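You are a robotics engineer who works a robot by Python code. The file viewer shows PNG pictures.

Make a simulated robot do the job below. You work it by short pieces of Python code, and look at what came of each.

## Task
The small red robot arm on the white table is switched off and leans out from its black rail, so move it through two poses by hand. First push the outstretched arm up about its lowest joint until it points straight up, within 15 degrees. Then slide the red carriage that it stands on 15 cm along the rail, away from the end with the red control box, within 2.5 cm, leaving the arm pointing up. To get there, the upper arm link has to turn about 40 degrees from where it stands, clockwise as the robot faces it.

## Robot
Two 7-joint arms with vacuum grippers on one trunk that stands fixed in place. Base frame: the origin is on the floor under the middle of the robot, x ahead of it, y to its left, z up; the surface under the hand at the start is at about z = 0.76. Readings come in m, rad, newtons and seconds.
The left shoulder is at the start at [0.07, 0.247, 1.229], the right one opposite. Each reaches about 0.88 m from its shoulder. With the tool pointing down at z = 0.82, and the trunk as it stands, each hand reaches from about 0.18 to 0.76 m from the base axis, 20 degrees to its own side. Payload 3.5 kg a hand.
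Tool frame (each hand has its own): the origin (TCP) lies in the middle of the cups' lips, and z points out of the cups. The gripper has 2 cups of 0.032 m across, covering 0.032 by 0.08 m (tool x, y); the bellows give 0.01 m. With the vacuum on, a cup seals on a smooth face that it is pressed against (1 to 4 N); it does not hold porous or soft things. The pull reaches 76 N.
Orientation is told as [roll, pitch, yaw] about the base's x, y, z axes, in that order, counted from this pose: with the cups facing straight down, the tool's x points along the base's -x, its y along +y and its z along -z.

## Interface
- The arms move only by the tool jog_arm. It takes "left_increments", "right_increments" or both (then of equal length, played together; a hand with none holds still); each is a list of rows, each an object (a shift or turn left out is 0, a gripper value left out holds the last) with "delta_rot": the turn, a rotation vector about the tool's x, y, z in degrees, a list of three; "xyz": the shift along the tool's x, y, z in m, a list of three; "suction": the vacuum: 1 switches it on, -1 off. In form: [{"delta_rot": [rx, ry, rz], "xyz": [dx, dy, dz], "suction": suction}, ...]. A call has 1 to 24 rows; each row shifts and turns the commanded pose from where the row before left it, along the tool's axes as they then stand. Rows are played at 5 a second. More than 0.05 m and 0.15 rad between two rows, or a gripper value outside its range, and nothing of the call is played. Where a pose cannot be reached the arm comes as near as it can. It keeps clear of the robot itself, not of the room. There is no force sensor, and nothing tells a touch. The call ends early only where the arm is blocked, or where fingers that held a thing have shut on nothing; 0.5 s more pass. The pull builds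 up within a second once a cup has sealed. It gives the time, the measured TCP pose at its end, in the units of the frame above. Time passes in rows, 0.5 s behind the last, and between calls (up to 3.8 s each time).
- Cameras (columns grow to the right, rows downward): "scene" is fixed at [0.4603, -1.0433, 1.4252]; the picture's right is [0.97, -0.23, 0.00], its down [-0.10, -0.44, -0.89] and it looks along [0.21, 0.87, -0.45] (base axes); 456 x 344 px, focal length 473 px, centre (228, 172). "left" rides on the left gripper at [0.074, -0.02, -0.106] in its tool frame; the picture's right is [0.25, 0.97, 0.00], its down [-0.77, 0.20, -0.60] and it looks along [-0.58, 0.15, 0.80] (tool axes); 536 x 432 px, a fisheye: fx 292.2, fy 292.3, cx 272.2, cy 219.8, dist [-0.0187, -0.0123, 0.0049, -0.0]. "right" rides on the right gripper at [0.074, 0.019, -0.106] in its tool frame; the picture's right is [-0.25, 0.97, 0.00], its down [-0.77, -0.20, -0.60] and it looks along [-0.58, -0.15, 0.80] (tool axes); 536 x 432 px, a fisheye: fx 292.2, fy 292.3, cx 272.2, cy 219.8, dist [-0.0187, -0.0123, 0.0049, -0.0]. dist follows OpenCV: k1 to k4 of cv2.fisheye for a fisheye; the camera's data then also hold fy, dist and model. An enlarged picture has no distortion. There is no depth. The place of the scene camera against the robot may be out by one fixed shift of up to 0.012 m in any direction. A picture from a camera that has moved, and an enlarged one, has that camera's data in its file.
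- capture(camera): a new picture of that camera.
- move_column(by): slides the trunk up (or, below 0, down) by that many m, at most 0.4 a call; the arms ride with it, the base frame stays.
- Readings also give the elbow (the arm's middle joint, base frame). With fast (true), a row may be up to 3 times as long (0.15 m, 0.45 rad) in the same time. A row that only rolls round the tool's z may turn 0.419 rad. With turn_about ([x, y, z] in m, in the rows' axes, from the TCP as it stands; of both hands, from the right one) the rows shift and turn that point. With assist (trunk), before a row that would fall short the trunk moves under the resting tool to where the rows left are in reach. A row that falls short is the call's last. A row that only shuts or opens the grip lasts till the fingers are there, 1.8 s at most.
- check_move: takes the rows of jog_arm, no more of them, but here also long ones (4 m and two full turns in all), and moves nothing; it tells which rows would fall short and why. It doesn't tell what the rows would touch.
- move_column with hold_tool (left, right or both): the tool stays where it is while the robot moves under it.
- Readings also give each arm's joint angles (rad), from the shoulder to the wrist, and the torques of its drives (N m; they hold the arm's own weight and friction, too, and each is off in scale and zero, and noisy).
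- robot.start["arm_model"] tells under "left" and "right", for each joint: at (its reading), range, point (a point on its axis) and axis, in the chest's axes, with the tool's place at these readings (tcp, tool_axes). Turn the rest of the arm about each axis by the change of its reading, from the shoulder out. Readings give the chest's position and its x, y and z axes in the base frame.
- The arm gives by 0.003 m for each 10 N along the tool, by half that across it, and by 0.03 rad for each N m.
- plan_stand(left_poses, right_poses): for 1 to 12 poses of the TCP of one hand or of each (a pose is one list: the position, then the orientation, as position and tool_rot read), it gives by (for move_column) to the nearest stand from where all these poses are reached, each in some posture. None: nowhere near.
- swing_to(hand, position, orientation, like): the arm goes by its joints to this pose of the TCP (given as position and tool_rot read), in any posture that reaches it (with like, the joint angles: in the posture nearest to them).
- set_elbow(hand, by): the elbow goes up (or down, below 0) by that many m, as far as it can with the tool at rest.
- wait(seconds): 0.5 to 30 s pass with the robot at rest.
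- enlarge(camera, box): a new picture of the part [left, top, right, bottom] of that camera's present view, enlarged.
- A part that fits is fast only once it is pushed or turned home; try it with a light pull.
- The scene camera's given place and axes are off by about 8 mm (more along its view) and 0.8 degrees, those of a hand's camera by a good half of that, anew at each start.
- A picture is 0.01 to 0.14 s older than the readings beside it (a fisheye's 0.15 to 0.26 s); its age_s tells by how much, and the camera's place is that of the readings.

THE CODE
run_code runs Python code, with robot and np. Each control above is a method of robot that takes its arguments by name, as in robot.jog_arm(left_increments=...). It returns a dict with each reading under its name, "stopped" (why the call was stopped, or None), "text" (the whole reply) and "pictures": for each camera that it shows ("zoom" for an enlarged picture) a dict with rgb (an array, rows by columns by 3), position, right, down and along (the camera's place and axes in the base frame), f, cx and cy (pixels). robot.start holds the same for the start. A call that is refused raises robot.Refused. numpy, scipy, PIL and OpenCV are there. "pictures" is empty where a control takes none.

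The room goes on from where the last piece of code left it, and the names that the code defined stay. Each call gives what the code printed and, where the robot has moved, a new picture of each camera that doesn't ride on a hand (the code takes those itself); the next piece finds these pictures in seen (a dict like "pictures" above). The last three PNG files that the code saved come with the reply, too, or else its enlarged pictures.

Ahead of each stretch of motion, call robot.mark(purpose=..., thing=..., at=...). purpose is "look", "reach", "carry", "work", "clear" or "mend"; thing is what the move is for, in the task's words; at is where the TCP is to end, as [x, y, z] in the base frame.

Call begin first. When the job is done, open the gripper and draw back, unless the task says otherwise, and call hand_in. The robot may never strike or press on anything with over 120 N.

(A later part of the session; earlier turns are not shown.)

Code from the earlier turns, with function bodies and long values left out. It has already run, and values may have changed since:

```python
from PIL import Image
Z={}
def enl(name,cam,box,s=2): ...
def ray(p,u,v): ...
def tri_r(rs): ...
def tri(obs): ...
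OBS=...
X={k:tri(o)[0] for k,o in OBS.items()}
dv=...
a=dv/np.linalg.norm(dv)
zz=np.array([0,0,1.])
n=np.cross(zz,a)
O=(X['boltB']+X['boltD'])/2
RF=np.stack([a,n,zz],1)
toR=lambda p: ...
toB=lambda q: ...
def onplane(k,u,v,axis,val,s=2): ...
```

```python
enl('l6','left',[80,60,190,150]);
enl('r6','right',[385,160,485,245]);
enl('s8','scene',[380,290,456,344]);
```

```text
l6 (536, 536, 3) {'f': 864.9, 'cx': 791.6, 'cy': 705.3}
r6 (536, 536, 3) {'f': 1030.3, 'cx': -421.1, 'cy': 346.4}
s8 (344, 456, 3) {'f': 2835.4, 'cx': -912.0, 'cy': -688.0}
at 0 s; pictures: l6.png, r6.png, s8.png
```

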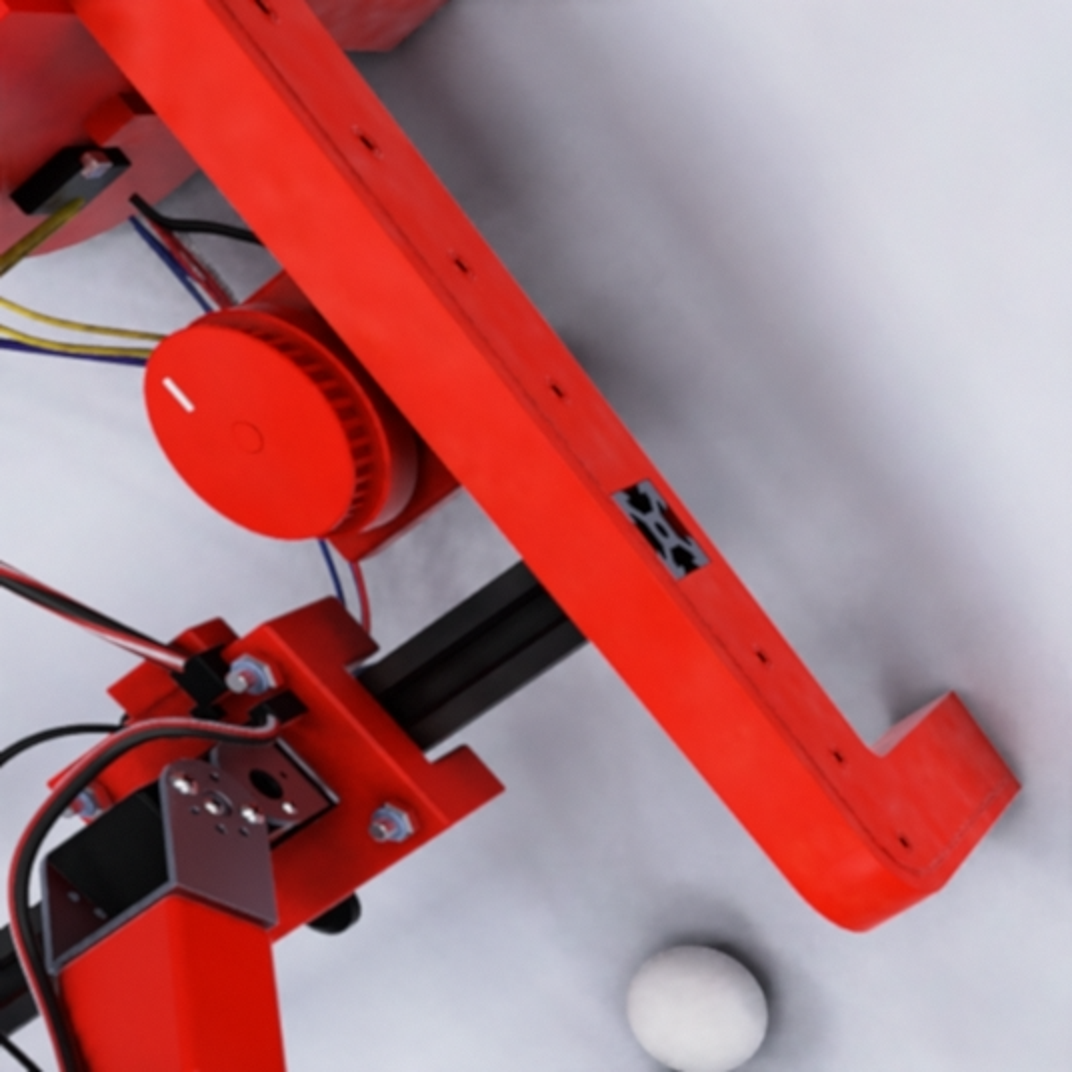

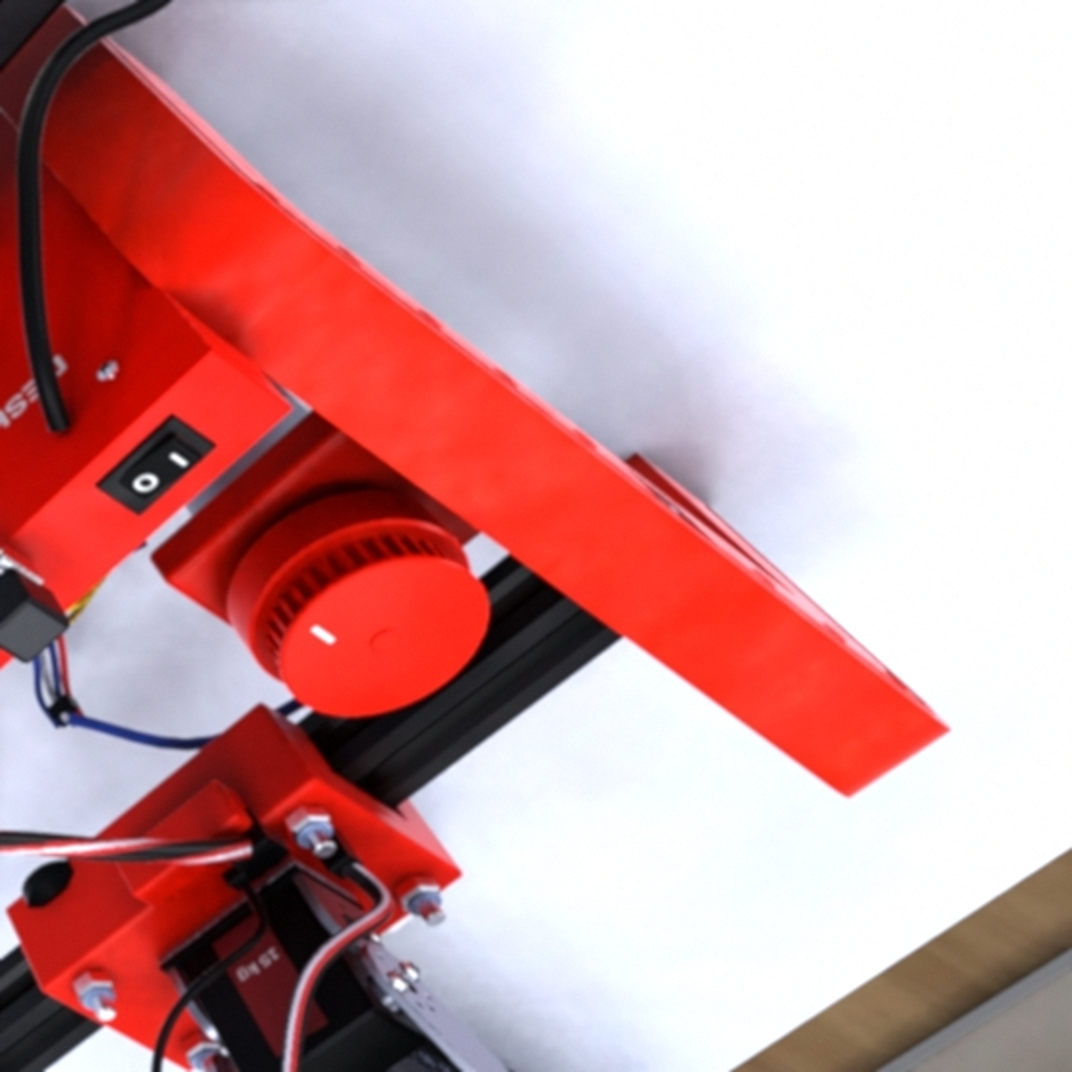

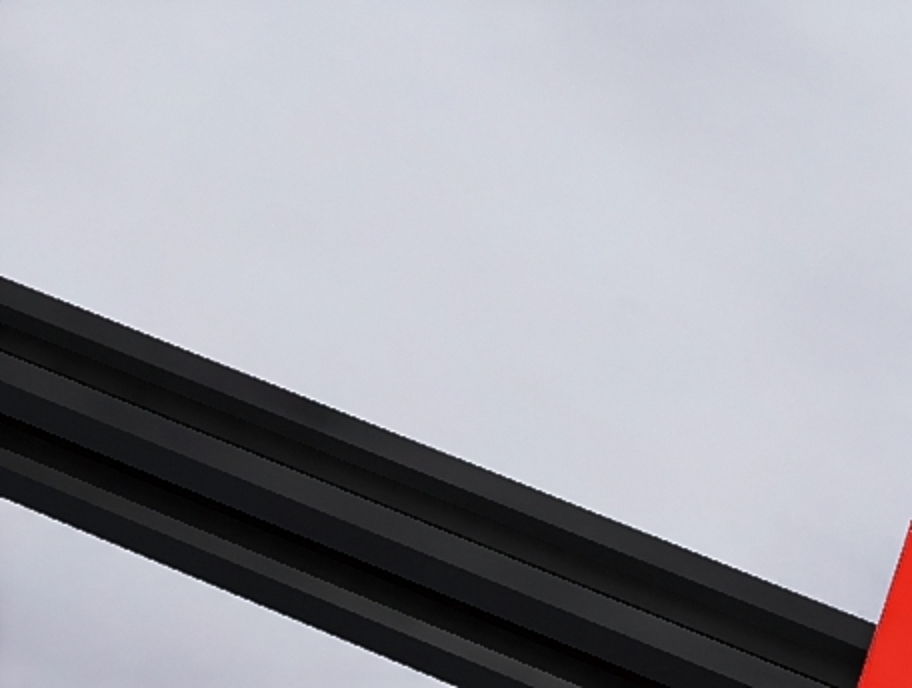

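```python
# rail end in l6 (centre on n=0), top corners at n=+-0.01
print('rail end centre',onplane('l6',661,530,1,0.0),onplane('l6',611,494,1,-0.01),onplane('l6',677,580,1,0.01))
# frame top edges: intersect planes from two views (line along n): 2D triangulation in (a,z)
def tri2(obs,ax):
    A=np.zeros((2,2));b=np.zeros(2)
    for k,(u,v) in obs:
        o,d=ray(Z[k],u/2,v/2);o=toR(o)[ax];d=(d@RF)[ax];d/=np.linalg.norm(d)
        M=np.eye(2)-np.outer(d,d);A+=M;b+=M@o
    return np.linalg.solve(A,b)
print('frame inner top',tri2([('l6',(523,560)),('r6',(622,635))],[0,2]))
print('frame outer top',tri2([('l6',(592,480)),('s5',(380,180))],[0,2]))
print('frame end',onplane('r6',848,797,2,0.862))
print('rail top far edge', tri2([('s3',(700,570)),('l6',(500,668))],[1,2]))
for k,u,v in [('s3',90,333),('s3',535,507),('s3',900,650),('s8',0,276),('s8',875,625)]: print(onplane(k,u,v,2,0.862))
print('rail far end L',onplane('l5',450,968,2,0.855))
def proj(p,Xb):
    d=np.asarray(Xb)-p['position']; x=d@p['right'];y=d@p['down'];z=d@p['along']
    if p.get('model')=='fisheye':
        r=np.hypot(x,y);th=np.arctan2(r,z);k=p['dist'];td=th*(1+k[0]*th**2+k[1]*th**4+k[2]*th**6+k[3]*th**8)
        return np.stack([p['cx']+p['f']*td*x/r,p['cy']+p['fy']*td*y/r],-1)
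    return np.stack([p['cx']+p['f']*x/z,p['cy']+p['f']*y/z],-1)
L0=np.array(robot.start['left_position']);R0=np.array(robot.start['right_position'])
print('left cups in s6',2*proj(Z['s6'],L0+[0,-.024,0]),2*proj(Z['s6'],L0+[0,.024,0]))
print('right cups in s7',2*proj(Z['s7'],R0+[0,-.024,0]),2*proj(Z['s7'],R0+[0,.024,0]))
def ony(k,u,v,y):
    o,d=ray(Z[k],u/2,v/2);return o+d*(y-o[1])/d[1]
off=ony('s6',539,521,L0[1]-.024)-(L0+[0,-.024,0]); print('off',off, ony('s7',231,620,R0[1]-.024)-(R0+[0,-.024,0]))
for nm,u,v,dy in [('bar top',533,425,-.024),('bar edge',580,455,-.024),('body bl',402,243,0),('body br',617,240,0),('box b',705,250,-.012),('box t',700,98,-.012),('flange',358,35,0),('cam low',120,84,-.035),('cam far',60,10,-.035),('cam',220,15,-.035),('hose',520,325,-.015),('hose2',520,265,-.04)]:
    print(nm,ony('s6',u,v,L0[1]+dy)-off-L0)
```

```text
rail end centre [-0.1129 -0.      0.8295] [-0.1163 -0.01    0.845 ] [-0.1072  0.01    0.8281]
frame inner top [-0.0982  0.8642]
frame outer top [-0.1266  0.8679]
frame end [-0.098   0.0924  0.862 ]
rail top far edge [0.006  0.8632]
[-0.0976  0.0043  0.862 ]
[0.0416 0.0061 0.862 ]
[0.1417 0.0074 0.862 ]
[0.2291 0.0064 0.862 ]
[0.3436 0.0068 0.862 ]
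rail far end L [ 0.3324 -0.0027  0.855 ]
left cups in s6 [582.6573 521.7131] [562.6157 477.137 ]
right cups in s7 [247.7788 610.6361] [263.4934 512.501 ]
off [-0.0107  0.      0.0007] [-0.0043  0.     -0.0021]
bar top [ 0.0002 -0.024   0.0233]
bar edge [ 0.011  -0.024   0.0155]
body bl [-0.0263 -0.      0.0632]
body br [ 0.0256 -0.      0.0618]
box b [ 0.0455 -0.012   0.0607]
box t [ 0.0461 -0.012   0.096 ]
flange [-0.0325 -0.      0.1111]
cam low [-0.0878 -0.035   0.1066]
cam far [-0.099  -0.035   0.1227]
cam [-0.0643 -0.035   0.1207]
hose [-0.0006 -0.015   0.0454]
hose2 [-0.0015 -0.04    0.064 ]
at 0 s; pictures: none, as the robot has not moved
```

```python
from scipy.spatial.transform import Rotation as Rot
from scipy.optimize import least_squares
D0=np.diag([-1.,1,-1])
def rpy2R(r): return Rot.from_euler('xyz',r).as_matrix()@D0
def R2rpy(R): return Rot.from_matrix(R@D0).as_euler('xyz')
def toolR(phi,rho,psi=0):
    f=np.radians(phi)
    M=np.stack([[-np.sin(f),0,-np.cos(f)],[0,1,0],[np.cos(f),0,-np.sin(f)]],1)
    return RF@Rot.from_euler('z',psi,degrees=True).as_matrix()@M@Rot.from_euler('z',rho,degrees=True).as_matrix()
CH=np.array(robot.start['chest position'])
def fk(h,q,ch=CH):
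    m=robot.start['arm_model'][h]; R=np.eye(3);t=np.zeros(3);pts=[]
    for i in range(7):
        p=np.array(m['point'][i]);ax=np.array(m['axis'][i])
        pts.append(R@p+t+ch)
        Ri=Rot.from_rotvec(ax/np.linalg.norm(ax)*(q[i]-m['at'][i])).as_matrix()
        t=R@(p-Ri@p)+t;R=R@Ri
    return R@np.array(m['tcp'])+t+ch,R@np.array(m['tool_axes']).T,np.array(pts)
def rows(p0,R0_,poses):
    out=[];p=np.array(p0);R=R0_
    for p1,R1 in poses:
        out.append(dict(xyz=(R.T@(p1-p)).tolist(),delta_rot=np.degrees(Rot.from_matrix(R.T@R1).as_rotvec()).tolist()));p,R=p1,R1
    return out
PIV=np.array([0,-0.002,0.908])
def cup_pose(c,R,side=-1):   # c: cup centre in rail frame
    return toB(c)-R@np.array([0,side*0.024,0]),R
def arc(th,s,t,aa):
    th=np.radians(th);return PIV+np.array([aa,s*np.sin(th)+t*np.cos(th),s*np.cos(th)-t*np.sin(th)])
Rs=rpy2R(robot.start['right_tool_rot'])
for phi,rho in [(30,55),(35,50),(45,50)]:
    R=toolR(phi,rho)
    ps=[cup_pose(arc(41,.09,.04,-0.07),R),cup_pose(arc(41,.09,.036,0),R),cup_pose(arc(20,.09,.026,0),R),cup_pose(arc(0,.09,.026,0),R),cup_pose([-.06,.035,.98],R),cup_pose([-.055,.024,.875],R),cup_pose([.125,.024,.875],R)]
    r=robot.check_move(right_increments=rows(R0,Rs,ps)); print(phi,rho,r['text'])
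```

```text
30 55 right hand would fall short: row 1, 2, 5 (row 1: the arm would meet the other arm; short by 0.046 m and 0.192 rad; another posture of the arm reaches the last pose; with assist the robot looks for a place from which the rows are in reach)
35 50 right hand would fall short: row 1, 5 (row 1: the arm would meet the other arm; short by 0.059 m and 0.227 rad; another posture of the arm reaches the last pose; with assist the robot looks for a place from which the rows are in reach)
45 50 right hand would fall short: row 1 (row 1: the arm would meet the other arm; short by 0.034 m and 0.122 rad; another posture of the arm reaches the last pose; with assist the robot looks for a place from which the rows are in reach)
at 0 s; pictures: scene
```

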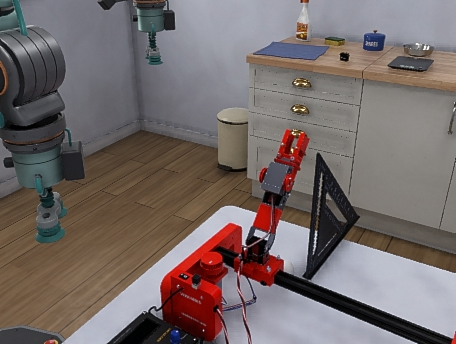

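```python
Ls=rpy2R(robot.start['left_tool_rot'])
rng=np.array(robot.start['arm_model']['right']['range'])
def ik(p,R,q0,w=0.02):
    def f(q):
        pp,RR,_=fk('right',q);return np.r_[(pp-p)*10,Rot.from_matrix(RR.T@R).as_rotvec()*3,w*(q-q0)]
    s=least_squares(f,np.clip(q0,rng[:,0]+1e-3,rng[:,1]-1e-3),bounds=(rng[:,0],rng[:,1]));return s.x,np.linalg.norm(s.fun[:6])
for phi,rho in [(30,55),(35,50)]:
    R=toolR(phi,rho)
    ps=[cup_pose(arc(41,.09,.04,-0.07),R),cup_pose(arc(41,.09,.036,0),R),cup_pose(arc(20,.09,.026,0),R),cup_pose(arc(0,.09,.026,0),R),cup_pose([-.06,.035,.98],R),cup_pose([-.055,.024,.875],R),cup_pose([.125,.024,.875],R)]
    for dy in (.08,.14):
        r=robot.check_move(right_increments=rows(R0,Rs,ps),left_increments=rows(L0,Ls,[(L0+[0,dy,0],Ls)]*len(ps))); print(phi,rho,dy,r['text'])
    q=np.array(robot.start['right_joint angles'])
    for p,RR in ps:
        q,e=ik(p,RR,q);pts=fk('right',q)[2];print(q,round(e,4),'elbow',toR(pts[3]),'wrist',toR(pts[5]))
```

```text
30 55 0.08 every row is in reach
30 55 0.14 every row is in reach
[ 1.8567 -0.4014 -0.0237  1.2516  0.8296 -0.0761  1.9006] 0.0006 elbow [-0.3774 -0.0508  1.2921] wrist [-0.2247  0.101   1.0617]
[ 1.7782 -0.2992 -0.1182  1.0636  0.74   -0.1082  1.7811] 0.0001 elbow [-0.3386 -0.0635  1.2694] wrist [-0.1547  0.098   1.0643]
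[ 1.9187 -0.2781 -0.0906  1.2733  0.7126 -0.0318  1.8126] 0.0001 elbow [-0.3388 -0.0732  1.3173] wrist [-0.1547  0.067   1.0957]
[ 1.9997 -0.2553 -0.0836  1.4167  0.692   0.0362  1.8367] 0.0001 elbow [-0.3375 -0.0831  1.3449] wrist [-0.1547  0.0378  1.11  ]
[ 2.0086 -0.3518 -0.0074  1.5104  0.7799  0.0372  1.9558] 0.0 elbow [-0.3708 -0.0672  1.3431] wrist [-0.2147  0.0487  1.092 ]
[ 1.7355 -0.3313 -0.0631  1.3463  0.8182  0.1143  2.0119] 0.0001 elbow [-0.3496 -0.0568  1.254 ] wrist [-0.2097  0.0377  0.987 ]
[ 1.4279 -0.0638 -0.3617  0.5574  0.5219 -0.2089  1.7279] 0.0009 elbow [-0.267  -0.1186  1.1494] wrist [-0.0298  0.0377  0.9871]
35 50 0.08 every row is in reach
35 50 0.14 every row is in reach
[ 1.8865 -0.3714 -0.0093  1.2524  0.757  -0.1257  1.7805] 0.0005 elbow [-0.3693 -0.0561  1.3029] wrist [-0.2151  0.1026  1.0738]
[ 1.8024 -0.2725 -0.1038  1.0556  0.6745 -0.1712  1.6619] 0.0001 elbow [-0.3313 -0.0684  1.2782] wrist [-0.1451  0.0996  1.0763]
[ 1.9418 -0.2482 -0.0787  1.2606  0.647  -0.0957  1.684 ] 0.0001 elbow [-0.3313 -0.0797  1.326 ] wrist [-0.1451  0.0686  1.1077]
[ 2.0235 -0.223  -0.0732  1.4021  0.6254 -0.028   1.7004] 0.0001 elbow [-0.3298 -0.0909  1.3538] wrist [-0.1451  0.0394  1.122 ]
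[ 2.0372 -0.3171  0.003   1.5041  0.706  -0.013   1.8196] 0.0 elbow [-0.3623 -0.0749  1.3539] wrist [-0.2051  0.0504  1.104 ]
[ 1.773  -0.2995 -0.0466  1.3557  0.7366  0.0755  1.8759] 0.0001 elbow [-0.3406 -0.0623  1.2673] wrist [-0.2001  0.0394  0.999 ]
[ 1.4445 -0.042  -0.3497  0.5355  0.4522 -0.288   1.6202] 0.0009 elbow [-0.2605 -0.1226  1.1551] wrist [-0.0202  0.0393  0.9991]
at 0 s; pictures: scene
```

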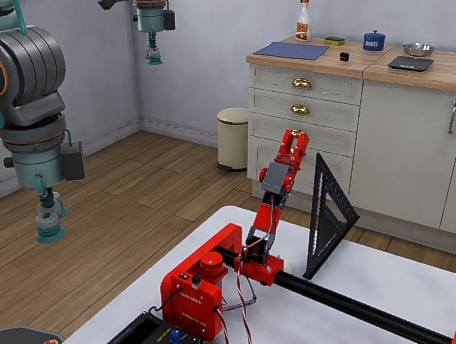

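```python
def cyl(x,y,r,z0,z1):
    return np.array([[x+rr*np.cos(t),y+rr*np.sin(t),z] for z in np.linspace(z0,z1,max(2,int(abs(z1-z0)/.004))) for rr in (r,r/2) for t in np.linspace(0,2*np.pi,36,endpoint=False)])
def bx(x0,x1,y0,y1,z0,z1): return np.array([[x,y,z] for x in np.linspace(x0,x1,7) for y in np.linspace(y0,y1,7) for z in np.linspace(z0,z1,7)])
G=dict(cupA=np.r_[cyl(0,-.024,.016,-.004,0),cyl(0,-.024,.0125,-.026,0)],cupB=np.r_[cyl(0,.024,.016,-.015,0),cyl(0,.024,.0125,-.026,0)],stem=cyl(0,0,.01,-.062,-.015),body=cyl(0,0,.027,-.105,-.06),box=bx(-.047,-.025,-.015,.015,-.097,-.06),fl=cyl(0,0,.036,-.135,-.105),wr=cyl(0,0,.06,-.25,-.135),cam=bx(.06,.1,-.005,.045,-.135,-.1),hose=bx(-.004,.004,-.042,0,-.08,-.043))
def dbox(Q,b):
    lo=np.array(b[0::2]);hi=np.array(b[1::2]);d=np.maximum(lo-Q,Q-hi)
    return (np.linalg.norm(np.maximum(d,0),axis=1)+np.minimum(d.max(1),0)).min()
def clear(p,R,th,sl=0,k=4):
    res=[];t_=np.radians(th)
    for g,pts in G.items():
        Q=toR(p+pts@R.T);Qc=Q-[sl,0,0];D=Qc-PIV
        Ql=np.c_[D[:,0],D[:,1]*np.sin(t_)+D[:,2]*np.cos(t_),D[:,1]*np.cos(t_)-D[:,2]*np.sin(t_)]
        for nm,QQ,b in [('frame',Q,(-.127,-.097,-.15,.105,.76,.868)),('knob',Q,(-.096,-.052,-.074,-.03,.84,.88)),('cbox',Q,(-.1,-.01,-.15,-.1,.76,.89)),('rail',Q,(-.1,.35,-.013,.008,.843,.863)),('sq',Q,(.042,.052,.118,.42,.76,1.062)),
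           ('carr',Qc,(-.039,.039,-.027,.025,.845,.872)),('servo',Qc,(-.024,.018,-.014,.011,.872,.92)),('link',Ql,(-.023,.017,-.012,.225,-.013,.011)),('gbox',Ql,(-.032,.026,.095,.165,-.04,-.008)),('plate',Ql,(-.026,.02,.153,.162,-.02,.015))]:
            res.append((round(1000*dbox(QQ,b)),g,nm))
    return sorted(res)[:k]
RW=toolR(32,50)
pre=cup_pose(arc(40.5,.103,.046,-0.05),RW)[0]
def bez(P_,u):
    P_=[np.array(x,float) for x in P_]
    while len(P_)>1: P_=[(1-u)*x+u*y for x,y in zip(P_[:-1],P_[1:])]
    return P_[0]
def prof(N,r=0.3):
    t=(np.arange(N)+.5)/N;v=np.minimum(1,np.minimum(t,1-t)/r);return np.cumsum(v)/v.sum()
def slerp(A,B,u): return A@Rot.from_rotvec(Rot.from_matrix(A.T@B).as_rotvec()*u).as_matrix()
def curve(P_,us):
    uu=np.linspace(0,1,300);c=np.array([bez(P_,u) for u in uu]);s=np.r_[0,np.cumsum(np.linalg.norm(np.diff(c,axis=0),axis=1))]
    return [bez(P_,np.interp(u*s[-1],s,uu)) for u in us]
N=22;us=prof(N)
path=[(p,slerp(Rs,RW,min(1,u*1.06))) for p,u in zip(curve([R0,toB([-.09,-.15,1.10]),toB(toR(pre)+[-.08,-.01,.02]),pre],us),us)]
lp=[(L0+np.array([0,.11,0])*u,Ls) for u in np.r_[prof(14),np.ones(N-14)]]
rr=rows(R0,Rs,path);lr=rows(L0,Ls,lp)
print(max(np.linalg.norm(r['xyz']) for r in rr),max(np.radians(np.linalg.norm(r['delta_rot'])) for r in rr))
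for p,R in path[8:]: print(toR(p),clear(p,R,40.5,k=2))
print(robot.check_move(right_increments=rr,left_increments=lr)['text'])
for th,s,t in [(40.5,.103,.046),(40.5,.103,.03),(20,.098,.028),(0,.093,.027),(-5,.093,.027)]:
    print(th,clear(*cup_pose(arc(th,s,t,-.005),RW),th,k=6))
for c in [(-.06,.03,.885),(-.05,.022,.875),(-.039,.022,.875)]: print(c,clear(*cup_pose(c,RW),0,k=7))
```

```text
0.03342379926219387 0.13122733793938746
[-0.0912 -0.169   1.0833] [(189, 'cupA', 'cbox'), (190, 'cupB', 'cbox')]
[-0.0926 -0.1369  1.0744] [(162, 'cupB', 'gbox'), (173, 'cupA', 'cbox')]
[-0.0936 -0.1049  1.0649] [(133, 'cupB', 'gbox'), (160, 'cupA', 'cbox')]
[-0.0941 -0.073   1.0547] [(107, 'cupB', 'gbox'), (134, 'cupB', 'link')]
[-0.0939 -0.0414  1.0439] [(82, 'cupB', 'gbox'), (106, 'cupA', 'gbox')]
[-0.0928 -0.01    1.0324] [(60, 'cupB', 'gbox'), (81, 'cupA', 'gbox')]
[-0.0902  0.021   1.0203] [(44, 'cupB', 'gbox'), (60, 'cupB', 'plate')]
[-0.0854  0.051   1.0077] [(36, 'cupB', 'gbox'), (43, 'cupB', 'plate')]
[-0.0787  0.0756  0.9964] [(29, 'cupB', 'gbox'), (35, 'cupB', 'plate')]
[-0.0699  0.0943  0.9869] [(26, 'cupB', 'plate'), (28, 'cupB', 'gbox')]
[-0.0595  0.1066  0.9796] [(19, 'cupB', 'plate'), (23, 'cupB', 'link')]
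[-0.0496  0.1128  0.975 ] [(18, 'cupB', 'plate'), (22, 'cupB', 'link')]
[-0.0427  0.1149  0.9727] [(18, 'cupB', 'plate'), (23, 'cupB', 'link')]
[-0.0403  0.1153  0.972 ] [(18, 'cupB', 'plate'), (22, 'cupB', 'link')]
every row is in reach
40.5 [(-6, 'box', 'gbox'), (-2, 'box', 'plate'), (2, 'box', 'link'), (6, 'body', 'plate'), (9, 'body', 'link'), (11, 'body', 'gbox')]
40.5 [(-6, 'box', 'gbox'), (-2, 'cupB', 'plate'), (-1, 'cupA', 'link'), (0, 'stem', 'link'), (1, 'body', 'gbox'), (2, 'cupB', 'link')]
20 [(-2, 'box', 'gbox'), (1, 'box', 'link'), (1, 'cupA', 'link'), (3, 'box', 'plate'), (7, 'body', 'plate'), (10, 'body', 'link')]
0 [(0, 'cupA', 'link'), (4, 'box', 'link'), (6, 'box', 'gbox'), (6, 'box', 'plate'), (13, 'body', 'plate'), (18, 'body', 'link')]
-5 [(0, 'cupA', 'link'), (6, 'box', 'plate'), (7, 'box', 'link'), (11, 'box', 'gbox'), (16, 'body', 'plate'), (19, 'cupA', 'gbox')]
(-0.06, 0.03, 0.885) [(16, 'cupA', 'rail'), (22, 'cupA', 'frame'), (25, 'cupA', 'carr'), (26, 'hose', 'frame'), (31, 'cupA', 'servo'), (32, 'cupA', 'link'), (34, 'hose', 'rail')]
(-0.05, 0.022, 0.875) [(4, 'cupA', 'rail'), (11, 'cupA', 'carr'), (16, 'hose', 'frame'), (19, 'cupA', 'servo'), (21, 'cupA', 'frame'), (22, 'cupA', 'link'), (22, 'hose', 'rail')]
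(-0.039, 0.022, 0.875) [(2, 'cupA', 'carr'), (4, 'cupA', 'rail'), (8, 'cupA', 'servo'), (14, 'cupA', 'link'), (20, 'hose', 'frame'), (22, 'hose', 'rail'), (22, 'stem', 'carr')]
at 0 s; pictures: scene
```

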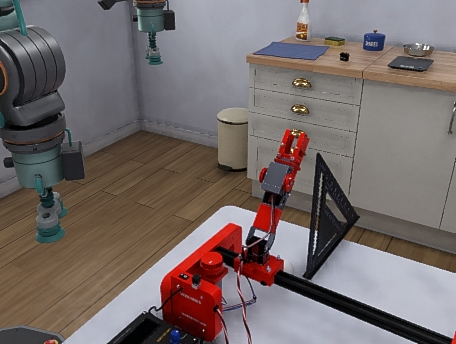

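```python
for phi,rho in [(12,30),(15,30),(18,30)]:
    R1=toolR(phi,rho);print(phi,rho)
    for th,s,t in [(40.5,.103,.044),(40.5,.103,.027),(20,.098,.027),(0,.093,.027)]:
        print(' ',th,clear(*cup_pose(arc(th,s,t,-.004),R1),th,k=5))
    pre=cup_pose(arc(40.5,.103,.044,-0.045),R1)[0]
    path=[(p,slerp(Rs,R1,min(1,u*1.0))) for p,u in zip(curve([R0,toB([-.09,-.15,1.10]),toB(toR(pre)+[-.07,-.02,.02]),pre],us),us)]
    rr=rows(R0,Rs,path)
    print(max(np.linalg.norm(r['xyz']) for r in rr),max(np.radians(np.linalg.norm(r['delta_rot'])) for r in rr),min(clear(p,R,40.5,k=1) for p,R in path))
    print(robot.check_move(right_increments=rr,left_increments=lr)['text'])
    q=np.array(robot.start['right_joint angles'])
    for p,RR in path: q,e=ik(p,RR,q)
    pts=fk('right',q)[2];print(q,round(e,4),'elbow',toR(pts[3]),'wrist',toR(pts[5]))
```

```text
12 30
  40.5 [(17, 'cupA', 'link'), (21, 'box', 'gbox'), (24, 'box', 'plate'), (27, 'box', 'link'), (28, 'cupB', 'plate')]
  40.5 [(0, 'cupA', 'link'), (11, 'cupB', 'plate'), (11, 'stem', 'link'), (14, 'cupB', 'link'), (18, 'box', 'gbox')]
  20 [(0, 'cupA', 'link'), (19, 'cupA', 'gbox'), (20, 'stem', 'link'), (21, 'box', 'gbox'), (23, 'hose', 'gbox')]
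  0 [(0, 'cupA', 'link'), (19, 'cupA', 'gbox'), (23, 'hose', 'gbox'), (24, 'hose', 'link'), (27, 'box', 'plate')]
0.033400008454093855 0.11911328082396623 [(26, 'cupA', 'link')]
every row is in reach
[ 1.6046 -0.3975 -0.0243  0.9187  1.1587  0.1056  1.3586] 0.0 elbow [-0.3723 -0.0473  1.2092] wrist [-0.2284  0.1191  1.009 ]
15 30
  40.5 [(17, 'cupA', 'link'), (18, 'box', 'gbox'), (21, 'box', 'plate'), (23, 'box', 'link'), (27, 'body', 'plate')]
  40.5 [(0, 'cupA', 'link'), (10, 'stem', 'link'), (11, 'cupB', 'plate'), (14, 'box', 'gbox'), (14, 'cupB', 'link')]
  20 [(0, 'cupA', 'link'), (18, 'box', 'gbox'), (19, 'cupA', 'gbox'), (19, 'stem', 'link'), (22, 'box', 'plate')]
  0 [(0, 'cupA', 'link'), (19, 'cupA', 'gbox'), (23, 'box', 'plate'), (23, 'hose', 'gbox'), (23, 'hose', 'link')]
0.033406575073655236 0.11703542693274582 [(26, 'cupA', 'link')]
every row is in reach
[ 1.6432 -0.3978 -0.028   0.9627  1.1051  0.0647  1.3674] 0.0 elbow [-0.372  -0.0469  1.2219] wrist [-0.2254  0.1191  1.0185]
18 30
  40.5 [(14, 'box', 'gbox'), (16, 'cupA', 'link'), (17, 'box', 'plate'), (19, 'box', 'link'), (24, 'body', 'plate')]
  40.5 [(0, 'cupA', 'link'), (9, 'stem', 'link'), (10, 'cupB', 'plate'), (11, 'box', 'gbox'), (14, 'cupB', 'link')]
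  20 [(0, 'cupA', 'link'), (15, 'box', 'gbox'), (18, 'box', 'plate'), (19, 'box', 'link'), (19, 'cupA', 'gbox')]
  0 [(0, 'cupA', 'link'), (19, 'cupA', 'gbox'), (20, 'box', 'plate'), (23, 'hose', 'gbox'), (23, 'hose', 'link')]
0.03341381242474274 0.11500199828189078 [(25, 'cupA', 'link')]
every row is in reach
[ 1.679  -0.3979 -0.0352  1.001   1.0482  0.0229  1.3755] 0.0 elbow [-0.3718 -0.0469  1.2338] wrist [-0.222   0.1191  1.0279]
at 0 s; pictures: scene
```

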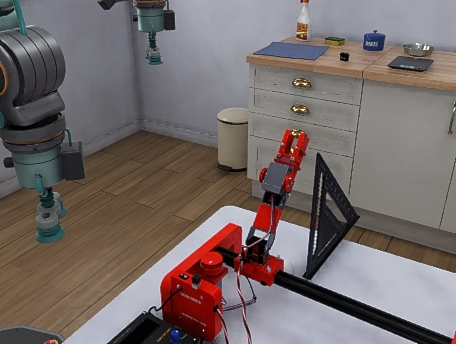

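```python
R1=toolR(15,30)
pre=cup_pose(arc(40.5,.103,.044,-0.045),R1)[0]
path=[(p,slerp(Rs,R1,u)) for p,u in zip(curve([R0,toB([-.10,-.15,1.10]),toB(toR(pre)+[-.075,-.02,.02]),pre],us),us)]
rr=rows(R0,Rs,path)
c=robot.check_move(right_increments=rr,left_increments=lr)['text'];print(c)
if 'every row' in c:
    robot.mark(purpose='reach',thing='outstretched red arm',at=pre.tolist())
    st=robot.jog_arm(right_increments=rr,left_increments=lr);print(st['text'],st['stopped'],pre,R2rpy(R1))
def cap(c,name=None,s=2):
    p=robot.capture(camera=c)['pictures'][c];name=name or c;Z[name]=p
    im=Image.fromarray(p['rgb']);im.resize((im.width*s,im.height*s),Image.LANCZOS).save(name+'.png');return p
cap('right','rA');cap('left','lA');
```

```text
every row is in reach
t: 4.8
left_position: [0.5486, 0.0559, 1.1891]
left_tool_rot: [0.0, 0.002, -0.001]
left_joint angles: [2.524, -0.04, 0.66, 1.51, 0.656, -1.0, 0.005]
left_joint torques: [17.54, 5.13, 2.4, -5.86, 0.01, 0.0, -0.08]
left_elbow: [0.2956, 0.2126, 1.5036]
right_position: [0.7479, -0.2392, 0.9678]
right_tool_rot: [1.074, -0.991, -1.969]
right_joint angles: [1.632, -0.311, 0.183, 0.906, 1.204, 0.225, 1.237]
right_joint torques: [22.01, 1.67, 0.02, -3.3, 1.25, 0.49, 0.04]
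right_elbow: [0.4117, -0.1334, 1.2201]
left joints allow a turn about the tool's z of: [2.967, -3.316]
right joints allow a turn about the tool's z of: [5.585, -4.363]
trunk travel left (down, up): [-0.725, 0.115]
chest position: [0.0007, -0.0004, 1.2294]
chest axes: [[1.0, 0.0, -0.0002], [0.0, 1.0, 0.0], [0.0002, 0.0, 1.0]] None [ 0.7472 -0.2398  0.9693] [ 1.0788 -0.9909 -1.976 ]
at 5 s; pictures: scene, rA.png, lA.png
```

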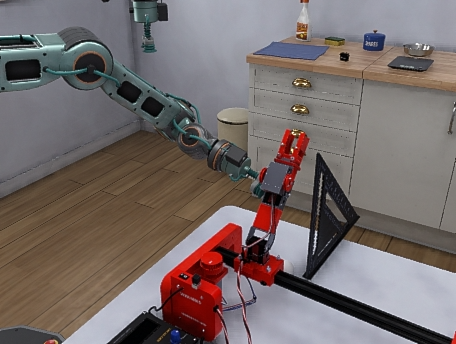

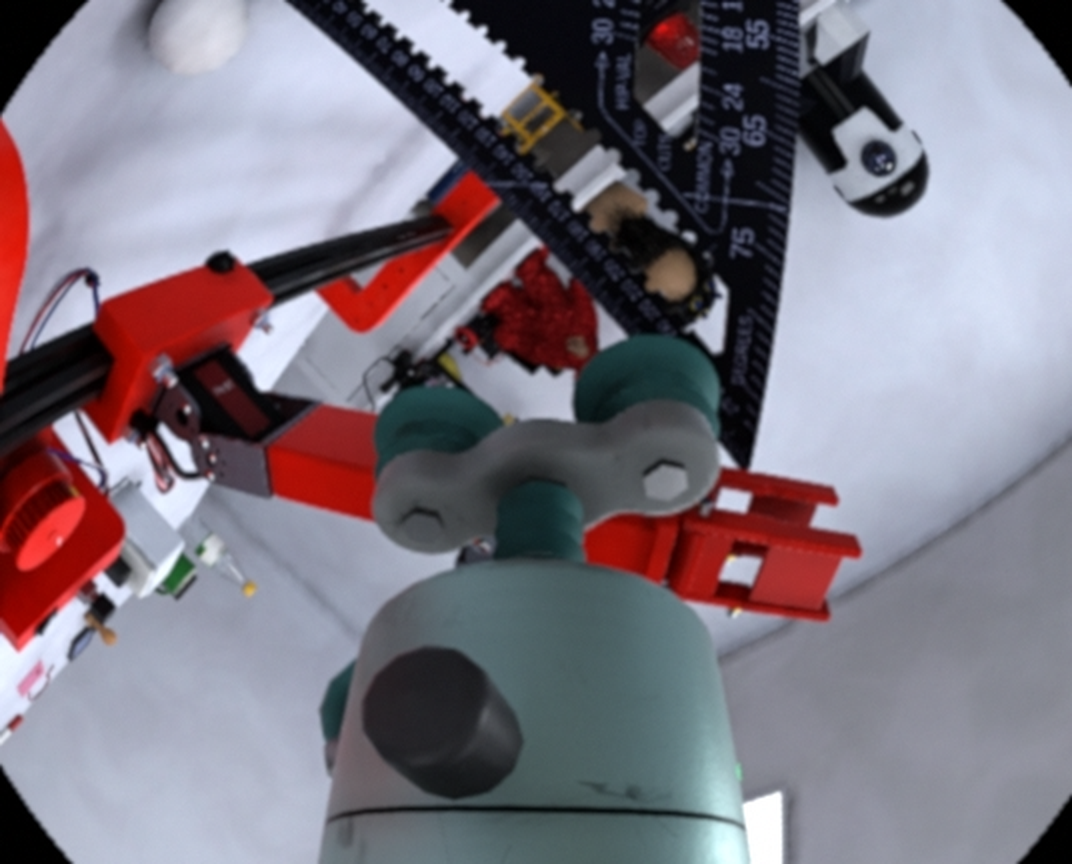

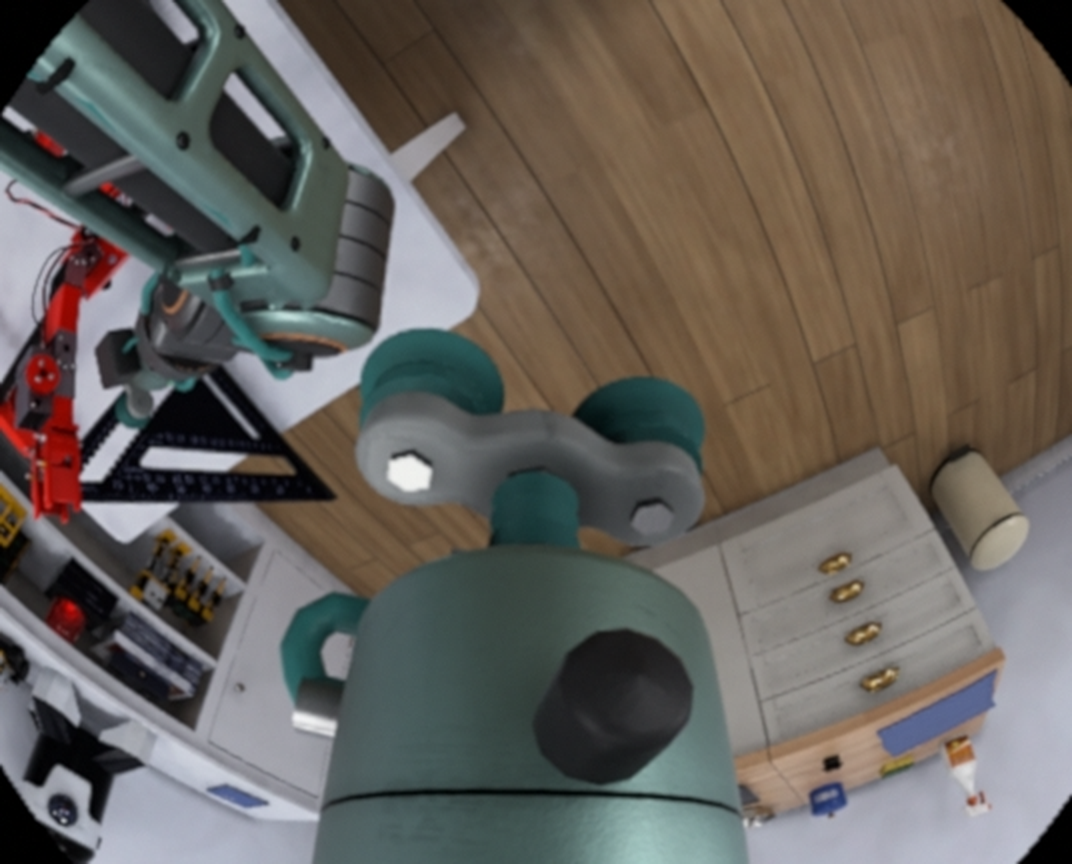

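```python
enl('rA1','right',[30,115,200,265]);
enl('lA1','left',[5,105,110,265]);
enl('sA1','scene',[205,125,315,215]);
for k in ['boltD','c_fc','c_fa','pscrew1','pscrew2','link_bcl','link_bc']: print(k,2*proj(Z['rA1'],X[k]),2*proj(Z['lA1'],X[k]))
for k in ['sq_top','ftip_cl','ftip_cu','ball']: print(k,2*proj(Z['rA'],X[k]))
pA=np.array(st['right_position']);RA=rpy2R(st['right_tool_rot'])
for y in(-.024,.024): print(2*proj(Z['sA1'],pA+RA@[0,y,0]),2*proj(Z['lA1'],pA+RA@[0,y,0]),2*proj(Z['rA'],pA+RA@[0,y,-.025]))
```

```text
rA1 (536, 536, 3) {'f': 558.3, 'cx': 677.3, 'cy': 354.9}
lA1 (536, 536, 3) {'f': 608.7, 'cx': 918.0, 'cy': 393.9}
sA1 (344, 456, 3) {'f': 1806.3, 'cx': 105.7, 'cy': 179.6}
boltD [487.6144 617.8121] [626.7974 294.5372]
c_fc [390.2601 555.458 ] [685.9717 291.808 ]
c_fa [758.4545 455.7902] [534.1207 392.5495]
pscrew1 [591.0958 753.508 ] [508.9757 276.0935]
pscrew2 [605.9681 826.723 ] [445.3091 249.8889]
link_bcl [762.793  764.0742] [518.5404 362.5721]
link_bc [771.633  870.3959] [426.5064 326.3592]
sq_top [739.5339 489.7462]
ftip_cl [858.382 569.391]
ftip_cu [823.8527 644.1945]
ball [183.2795  39.1972]
[511.8816 521.8256] [721.9966 576.6072] [425.1726 517.3992]
[611.8421 390.2547] [782.9645 725.1599] [665.7461 471.0105]
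at 5 s; pictures: rA1.png, lA1.png, sA1.png
```

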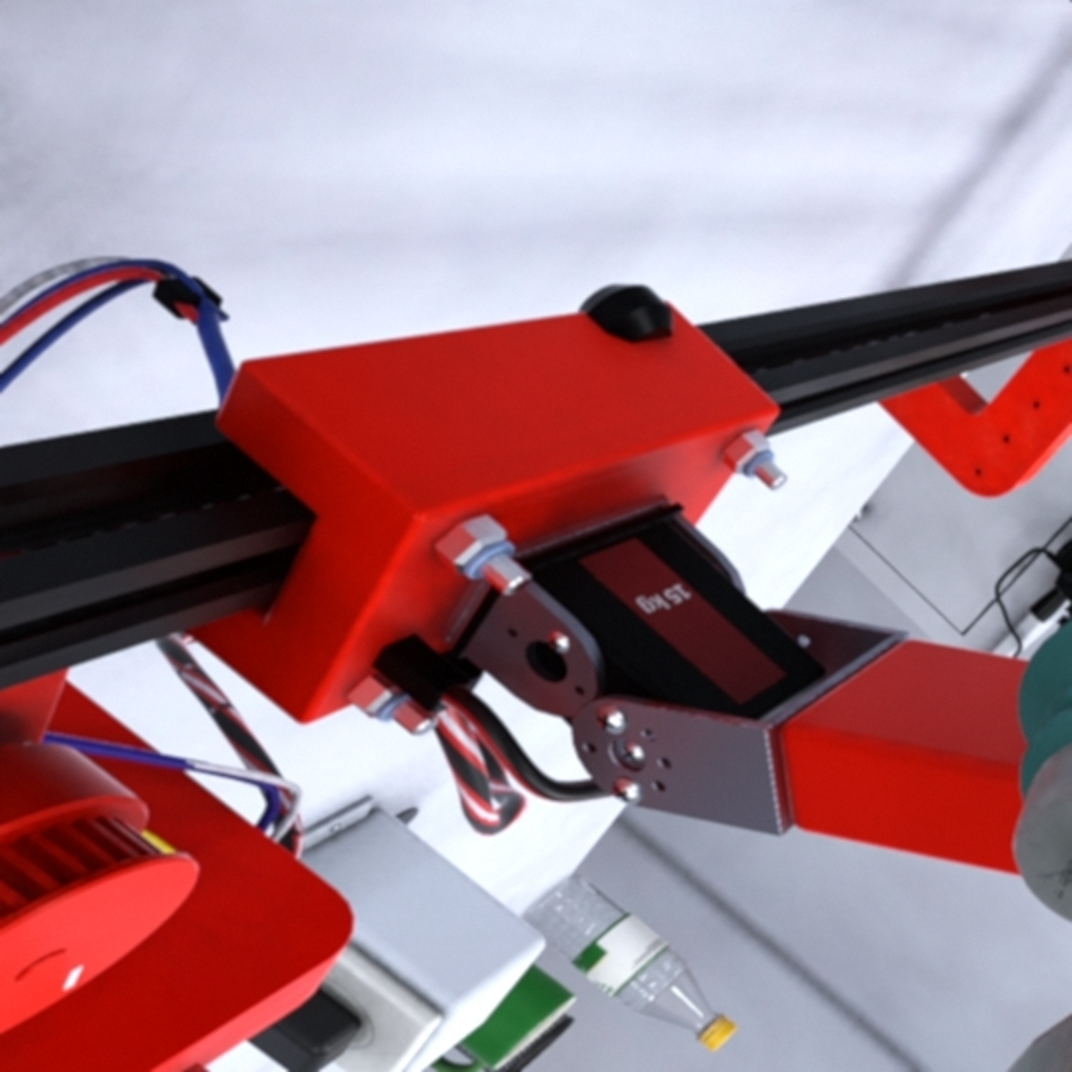

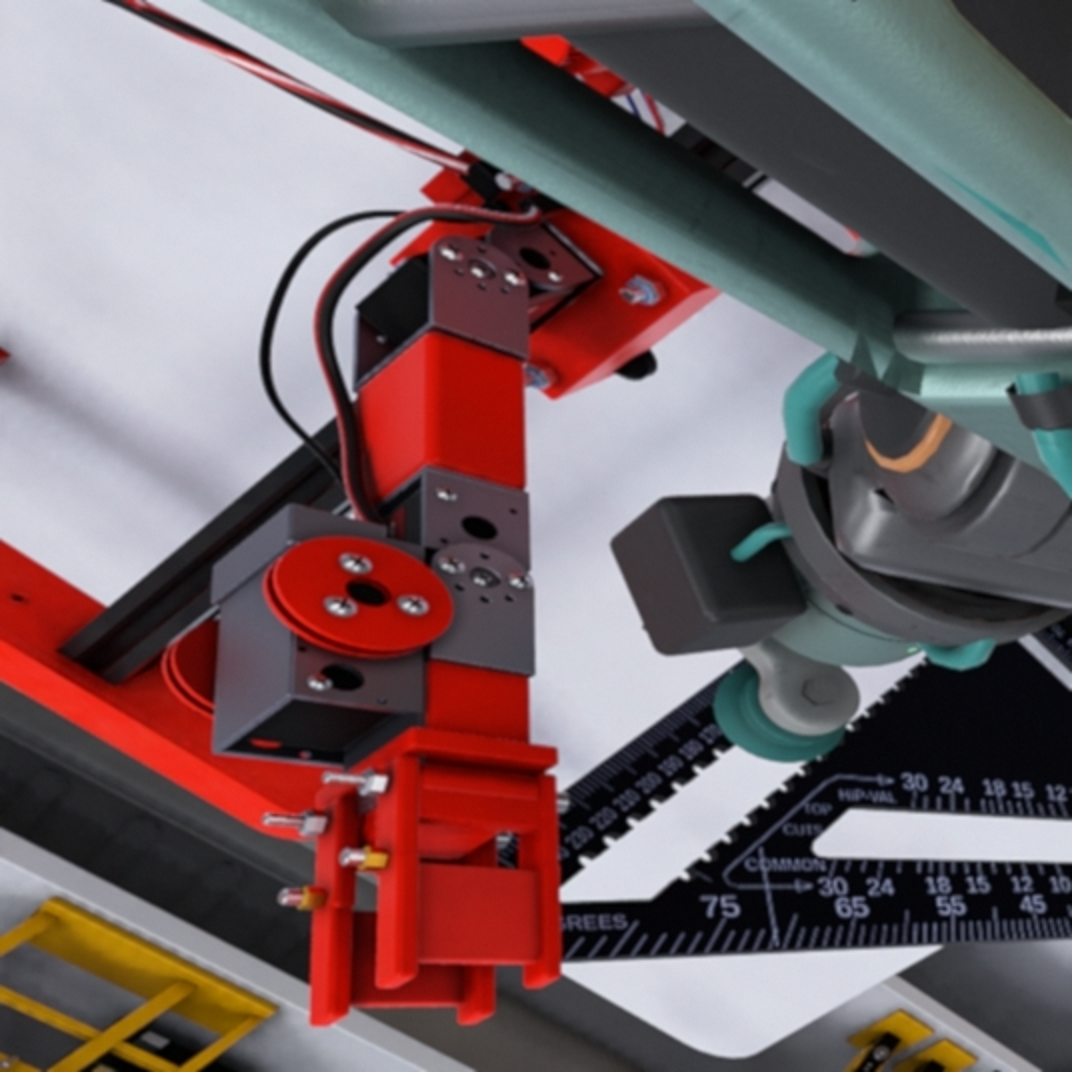

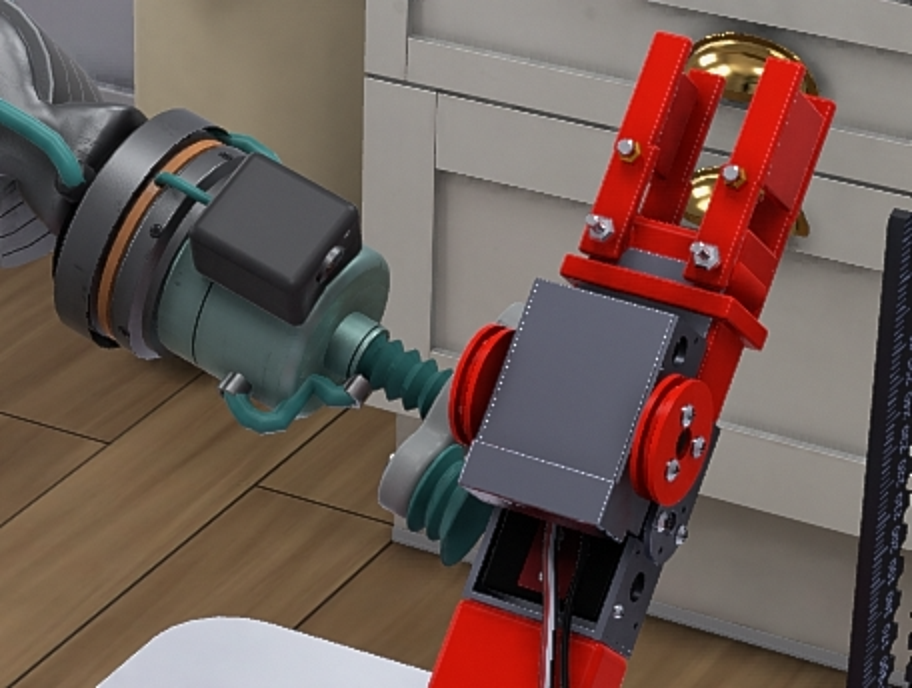

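```python
B={k:dict(v) for k,v in OBS.items() if k in ['boltA','boltB','boltD','c_nc','c_na','c_fa','c_fc','c_nc_b','c_na_b','gold_c','gold_a','sil_c','sil_a','g_tc','g_ta','g_bc','g_ba','knob','knobmark','pscrew1','pscrew2','escrew','elb_s','sq_top','ball','link_bcl','link_tcl','sq_pivot_c']}
B['c_fa']={'s3':(557,434)}
B['piv']={'l3':(492,529)};B['elb']={'l2':(707,310)};B['boltC']={'s3':(518,402)};B['c_fc_b']={'l3':(842,514)}
for k,v in dict(boltD=(519,583),boltA=(424,722),boltC=(778,481),c_fc=(420,516),c_fa=(780,410),c_nc=(303,723),c_fc_b=(243,361),pscrew1=(611,719),pscrew2=(626,791),piv=(632,755),knobmark=(73,978),link_bcl=(783,727)).items(): B[k]['rA1']=v
for k,v in dict(boltD=(627,294),c_fa=(553,398),pscrew1=(512,277),pscrew2=(449,252),piv=(480,270),elb=(484,578),elb_s=(450,566),escrew=(446,493),gold_c=(346,858),gold_a=(284,897),sil_c=(327,778),sil_a=(267,821),g_tc=(293,696),g_ta=(214,752),g_bc=(291,504),g_ba=(212,568),link_tcl=(524,488)).items(): B[k]['lA1']=v
B['sq_top']['rA']=(744,467);B['ball']['rA']=(198,25)
known=[('s6',(539,521),L0+[0,-.024,0],3),('s7',(231,620),R0+[0,-.024,0],4),('lA1',(780,712),pA+RA@[0,.024,0],6),('lA1',(818,691),pA+RA@[0,.024,-.025],5),
       ('rA',(422,523),pA+RA@[0,-.024,-.025],6),('rA',(665,483),pA+RA@[0,.024,-.025],6)]
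LA=np.array(st['left_position']);LR=rpy2R(st['left_tool_rot'])
known+=[('lA',(409,473),LA+LR@[0,-.024,-.025],6),('lA',(652,518),LA+LR@[0,.024,-.025],6)]
def corr(k,c):
    p=dict(Z[k]);e=c['slr'.index(k[0])];M=np.stack([p['right'],p['down'],p['along']],1)
    p['position']=p['position']+M@e[:3];M=M@Rot.from_rotvec(e[3:]).as_matrix();p['right'],p['down'],p['along']=M.T;return p
names=list(B)
def ang(p,uv,x):
    o,d=ray(p,uv[0]/2,uv[1]/2);w=x-o;return np.cross(w/np.linalg.norm(w),d)
def res(v):
    c=v[:18].reshape(3,6);Xs=v[18:].reshape(-1,3);cc={k:corr(k,c) for k in Z};r=[]
    for k,x in zip(names,Xs):
        for kk,uv in B[k].items(): r+=list(ang(cc[kk],uv,x)/(0.008 if kk=='rA' else 0.003 if kk=='rA1' else 0.001))
    for kk,uv,x,s in known: r+=list((2*proj(cc[kk],x)-uv)/s)
    r+=list((c/np.array([[.01]*3+[.012]*3,[.004]*3+[.007]*3,[.004]*3+[.007]*3])).ravel())
    return np.array(r)
v0=np.r_[np.zeros(18),np.array([tri(B[k])[0] for k in names]).ravel()]
sol=least_squares(res,v0,loss='soft_l1',x_scale=0.01);CC=sol.x[:18].reshape(3,6);print(CC,np.sqrt(np.mean(sol.fun**2)),sol.fun[-34:-18])
XB=dict(zip(names,sol.x[18:].reshape(-1,3)))
for k in names: print(f'{k:10s}',XB[k],toR(XB[k]))
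```

```text
[[ 0.0009 -0.004  -0.005  -0.0062  0.0092  0.0066]
 [ 0.0014  0.0001 -0.0008 -0.013  -0.0011  0.0022]
 [ 0.0013 -0.0007 -0.0008 -0.0027 -0.0077  0.0035]] 0.3609891636071705 [-0.2945 -0.3557  0.0699 -0.8021  0.406  -0.0768 -0.0331  0.2968  0.3964 -0.6916 -0.3941 -1.7633  0.4435 -0.6028 -0.2284 -0.5235]
boltA      [ 0.659  -0.3425  0.8784] [-0.026  -0.0153  0.8784]
boltB      [ 0.7015 -0.3889  0.8783] [ 0.0369 -0.0155  0.8783]
boltD      [ 0.6877 -0.3169  0.8789] [-0.0255  0.0232  0.8789]
c_nc       [ 0.6484 -0.3405  0.8677] [-0.0347 -0.0218  0.8677]
c_na       [ 0.7018 -0.3997  0.8674] [ 0.045  -0.0225  0.8674]
c_fa       [ 0.74   -0.3648  0.868 ] [0.0452 0.0292 0.868 ]
c_fc       [ 0.6873 -0.3061  0.8677] [-0.0336  0.0302  0.8677]
c_nc_b     [ 0.6487 -0.341   0.8393] [-0.0341 -0.0218  0.8393]
c_na_b     [ 0.7017 -0.3995  0.8393] [ 0.0448 -0.0225  0.8393]
gold_c     [ 0.7603 -0.2707  1.0671] [-0.0103  0.1078  1.0671]
gold_a     [ 0.7796 -0.2922  1.0671] [0.0187 0.1075 1.0671]
sil_c      [ 0.7483 -0.2815  1.053 ] [-0.0105  0.0917  1.053 ]
sil_a      [ 0.7678 -0.3029  1.053 ] [0.0186 0.0916 1.053 ]
g_tc       [ 0.7313 -0.2899  1.0434] [-0.0158  0.0735  1.0434]
g_ta       [ 0.7569 -0.3185  1.0433] [0.0226 0.073  1.0433]
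g_bc       [ 0.7049 -0.314   1.0023] [-0.0159  0.0377  1.0023]
g_ba       [ 0.7304 -0.3422  1.0028] [0.0221 0.0374 1.0028]
knob       [ 0.6059 -0.3325  0.8742] [-0.0694 -0.0476  0.8742]
knobmark   [ 0.6009 -0.345   0.8744] [-0.0635 -0.0597  0.8744]
sq_top     [ 0.8186 -0.3054  1.057 ] [0.0547 0.1272 1.057 ]
sq_pivot_c [ 0.8138 -0.2977  0.7605] [0.0458 0.1289 0.7605]
ball       [ 0.776  -0.2861  0.7781] [0.0117 0.109  0.7781]
pscrew1    [ 0.6801 -0.3323  0.8995] [-0.0193  0.0071  0.8995]
pscrew2    [ 0.6719 -0.3393  0.9085] [-0.0197 -0.0037  0.9085]
escrew     [ 0.7133 -0.3055  0.9727] [-0.0165  0.0497  0.9727]
elb_s      [ 0.7229 -0.293   0.9917] [-0.0192  0.0653  0.9917]
link_tcl   [ 0.7184 -0.301   0.9546] [-0.0164  0.0565  0.9546]
link_bcl   [ 0.6975 -0.3197  0.92  ] [-0.0167  0.0284  0.92  ]
piv        [ 0.6772 -0.336   0.9049] [-0.0185  0.0024  0.9049]
elb        [ 0.7281 -0.2893  0.9883] [-0.0184  0.0715  0.9883]
boltC      [ 0.7294 -0.363   0.879 ] [0.0367 0.0226 0.879 ]
c_fc_b     [ 0.6877 -0.3051  0.8404] [-0.0341  0.0312  0.8404]
at 5 s; pictures: none, as the robot has not moved
```

```python
def zpl(k,u,v,z):
    o,d=ray(corr(k,CC),u/2,v/2);return o+d*(z-o[2])/d[2]
E=np.array([zpl(k,u,v,0.859) for k,u,v in [('s3',90,333),('s3',535,507),('s3',900,650),('s8',0,276),('s8',875,625)]])
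d=np.linalg.svd(E-E.mean(0))[2][0];d*=np.sign(d[0]);print(np.degrees(np.arctan2(d[1],d[0])))
a=d;n=np.cross(zz,a);RF=np.stack([a,n,zz],1)
O=np.mean([XB[k] for k in['c_nc','c_na','c_fa','c_fc']],0);O[2]=0
for k in ['c_nc','c_na','c_fa','c_fc','piv','elb','g_tc','g_ta','link_tcl','sq_top','boltD','knob']: print(k,toR(XB[k]))
print(toR(E))
PIV=toR(XB['piv']);PIV[0]=0
e=toR(XB['elb'])-PIV;TH0=np.degrees(np.arctan2(e[1],e[2]));print(TH0,np.hypot(e[1],e[2]))
cmd=(pre,R1)
c0=toR(pre+R1@[0,-.024,0]);D=c0-PIV;t_=np.radians(TH0)
s0,t0=D[1]*np.sin(t_)+D[2]*np.cos(t_),D[1]*np.cos(t_)-D[2]*np.sin(t_);print(c0,s0,t0)
reach=[cup_pose(arc(TH0,s0+(0.103-s0)*u,t,c0[0]+(-.002-c0[0])*u),R1) for u,t in [(.12,t0),(.36,t0),(.63,t0-.001),(.85,t0-.003),(.97,.034),(1,.028)]]
push=[cup_pose(arc(TH0*(1-u)+3*u,.103-.010*u,.027,-.002),R1) for u in prof(14,.2)]
for p,R in reach: print(toR(p),clear(p,R,TH0,k=3),[x for x in clear(p,R,TH0,k=99) if x[2]=='sq'][0])
print(robot.check_move(right_increments=rows(*cmd,reach+push))['text'])
```

```text
-47.57573851512176
c_nc [-0.0401 -0.0257  0.8677]
c_na [ 0.0396 -0.0262  0.8674]
c_fa [0.0397 0.0256 0.868 ]
c_fc [-0.0392  0.0262  0.8677]
piv [-0.024  -0.0014  0.9049]
elb [-0.0241  0.0676  0.9883]
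g_tc [-0.0215  0.0696  1.0434]
g_ta [0.0169 0.0693 1.0433]
link_tcl [-0.022   0.0526  0.9546]
sq_top [0.0488 0.1236 1.057 ]
boltD [-0.031   0.0193  0.8789]
knob [-0.0747 -0.0516  0.8742]
[[-0.0957  0.0047  0.859 ]
 [ 0.0443  0.0058  0.859 ]
 [ 0.1452  0.0065  0.859 ]
 [ 0.2332  0.0051  0.859 ]
 [ 0.3487  0.0049  0.859 ]]
39.64405623328956 0.10827225522418878
[-0.0508  0.0944  0.9577] 0.1018165192765399 0.04007519241970394
[-0.0419  0.1153  0.9694] [(23, 'cupA', 'link'), (29, 'cupB', 'plate'), (33, 'cupB', 'link')] (77, 'cupB', 'sq')
[-0.0302  0.1155  0.9697] [(15, 'cupA', 'link'), (26, 'cupB', 'plate'), (31, 'cupB', 'link')] (65, 'cupB', 'sq')
[-0.017   0.1149  0.9705] [(12, 'cupA', 'link'), (23, 'cupB', 'plate'), (25, 'stem', 'link')] (52, 'cupB', 'sq')
[-0.0063  0.1135  0.972 ] [(10, 'cupA', 'link'), (21, 'box', 'gbox'), (21, 'cupB', 'plate')] (41, 'cupB', 'sq')
[-0.0004  0.1112  0.9741] [(7, 'cupA', 'link'), (14, 'box', 'gbox'), (17, 'stem', 'link')] (35, 'cupB', 'sq')
[0.001  0.1066 0.978 ] [(1, 'cupA', 'link'), (11, 'stem', 'link'), (12, 'box', 'gbox')] (34, 'cupB', 'sq')
every row is in reach
at 5 s; pictures: scene
```

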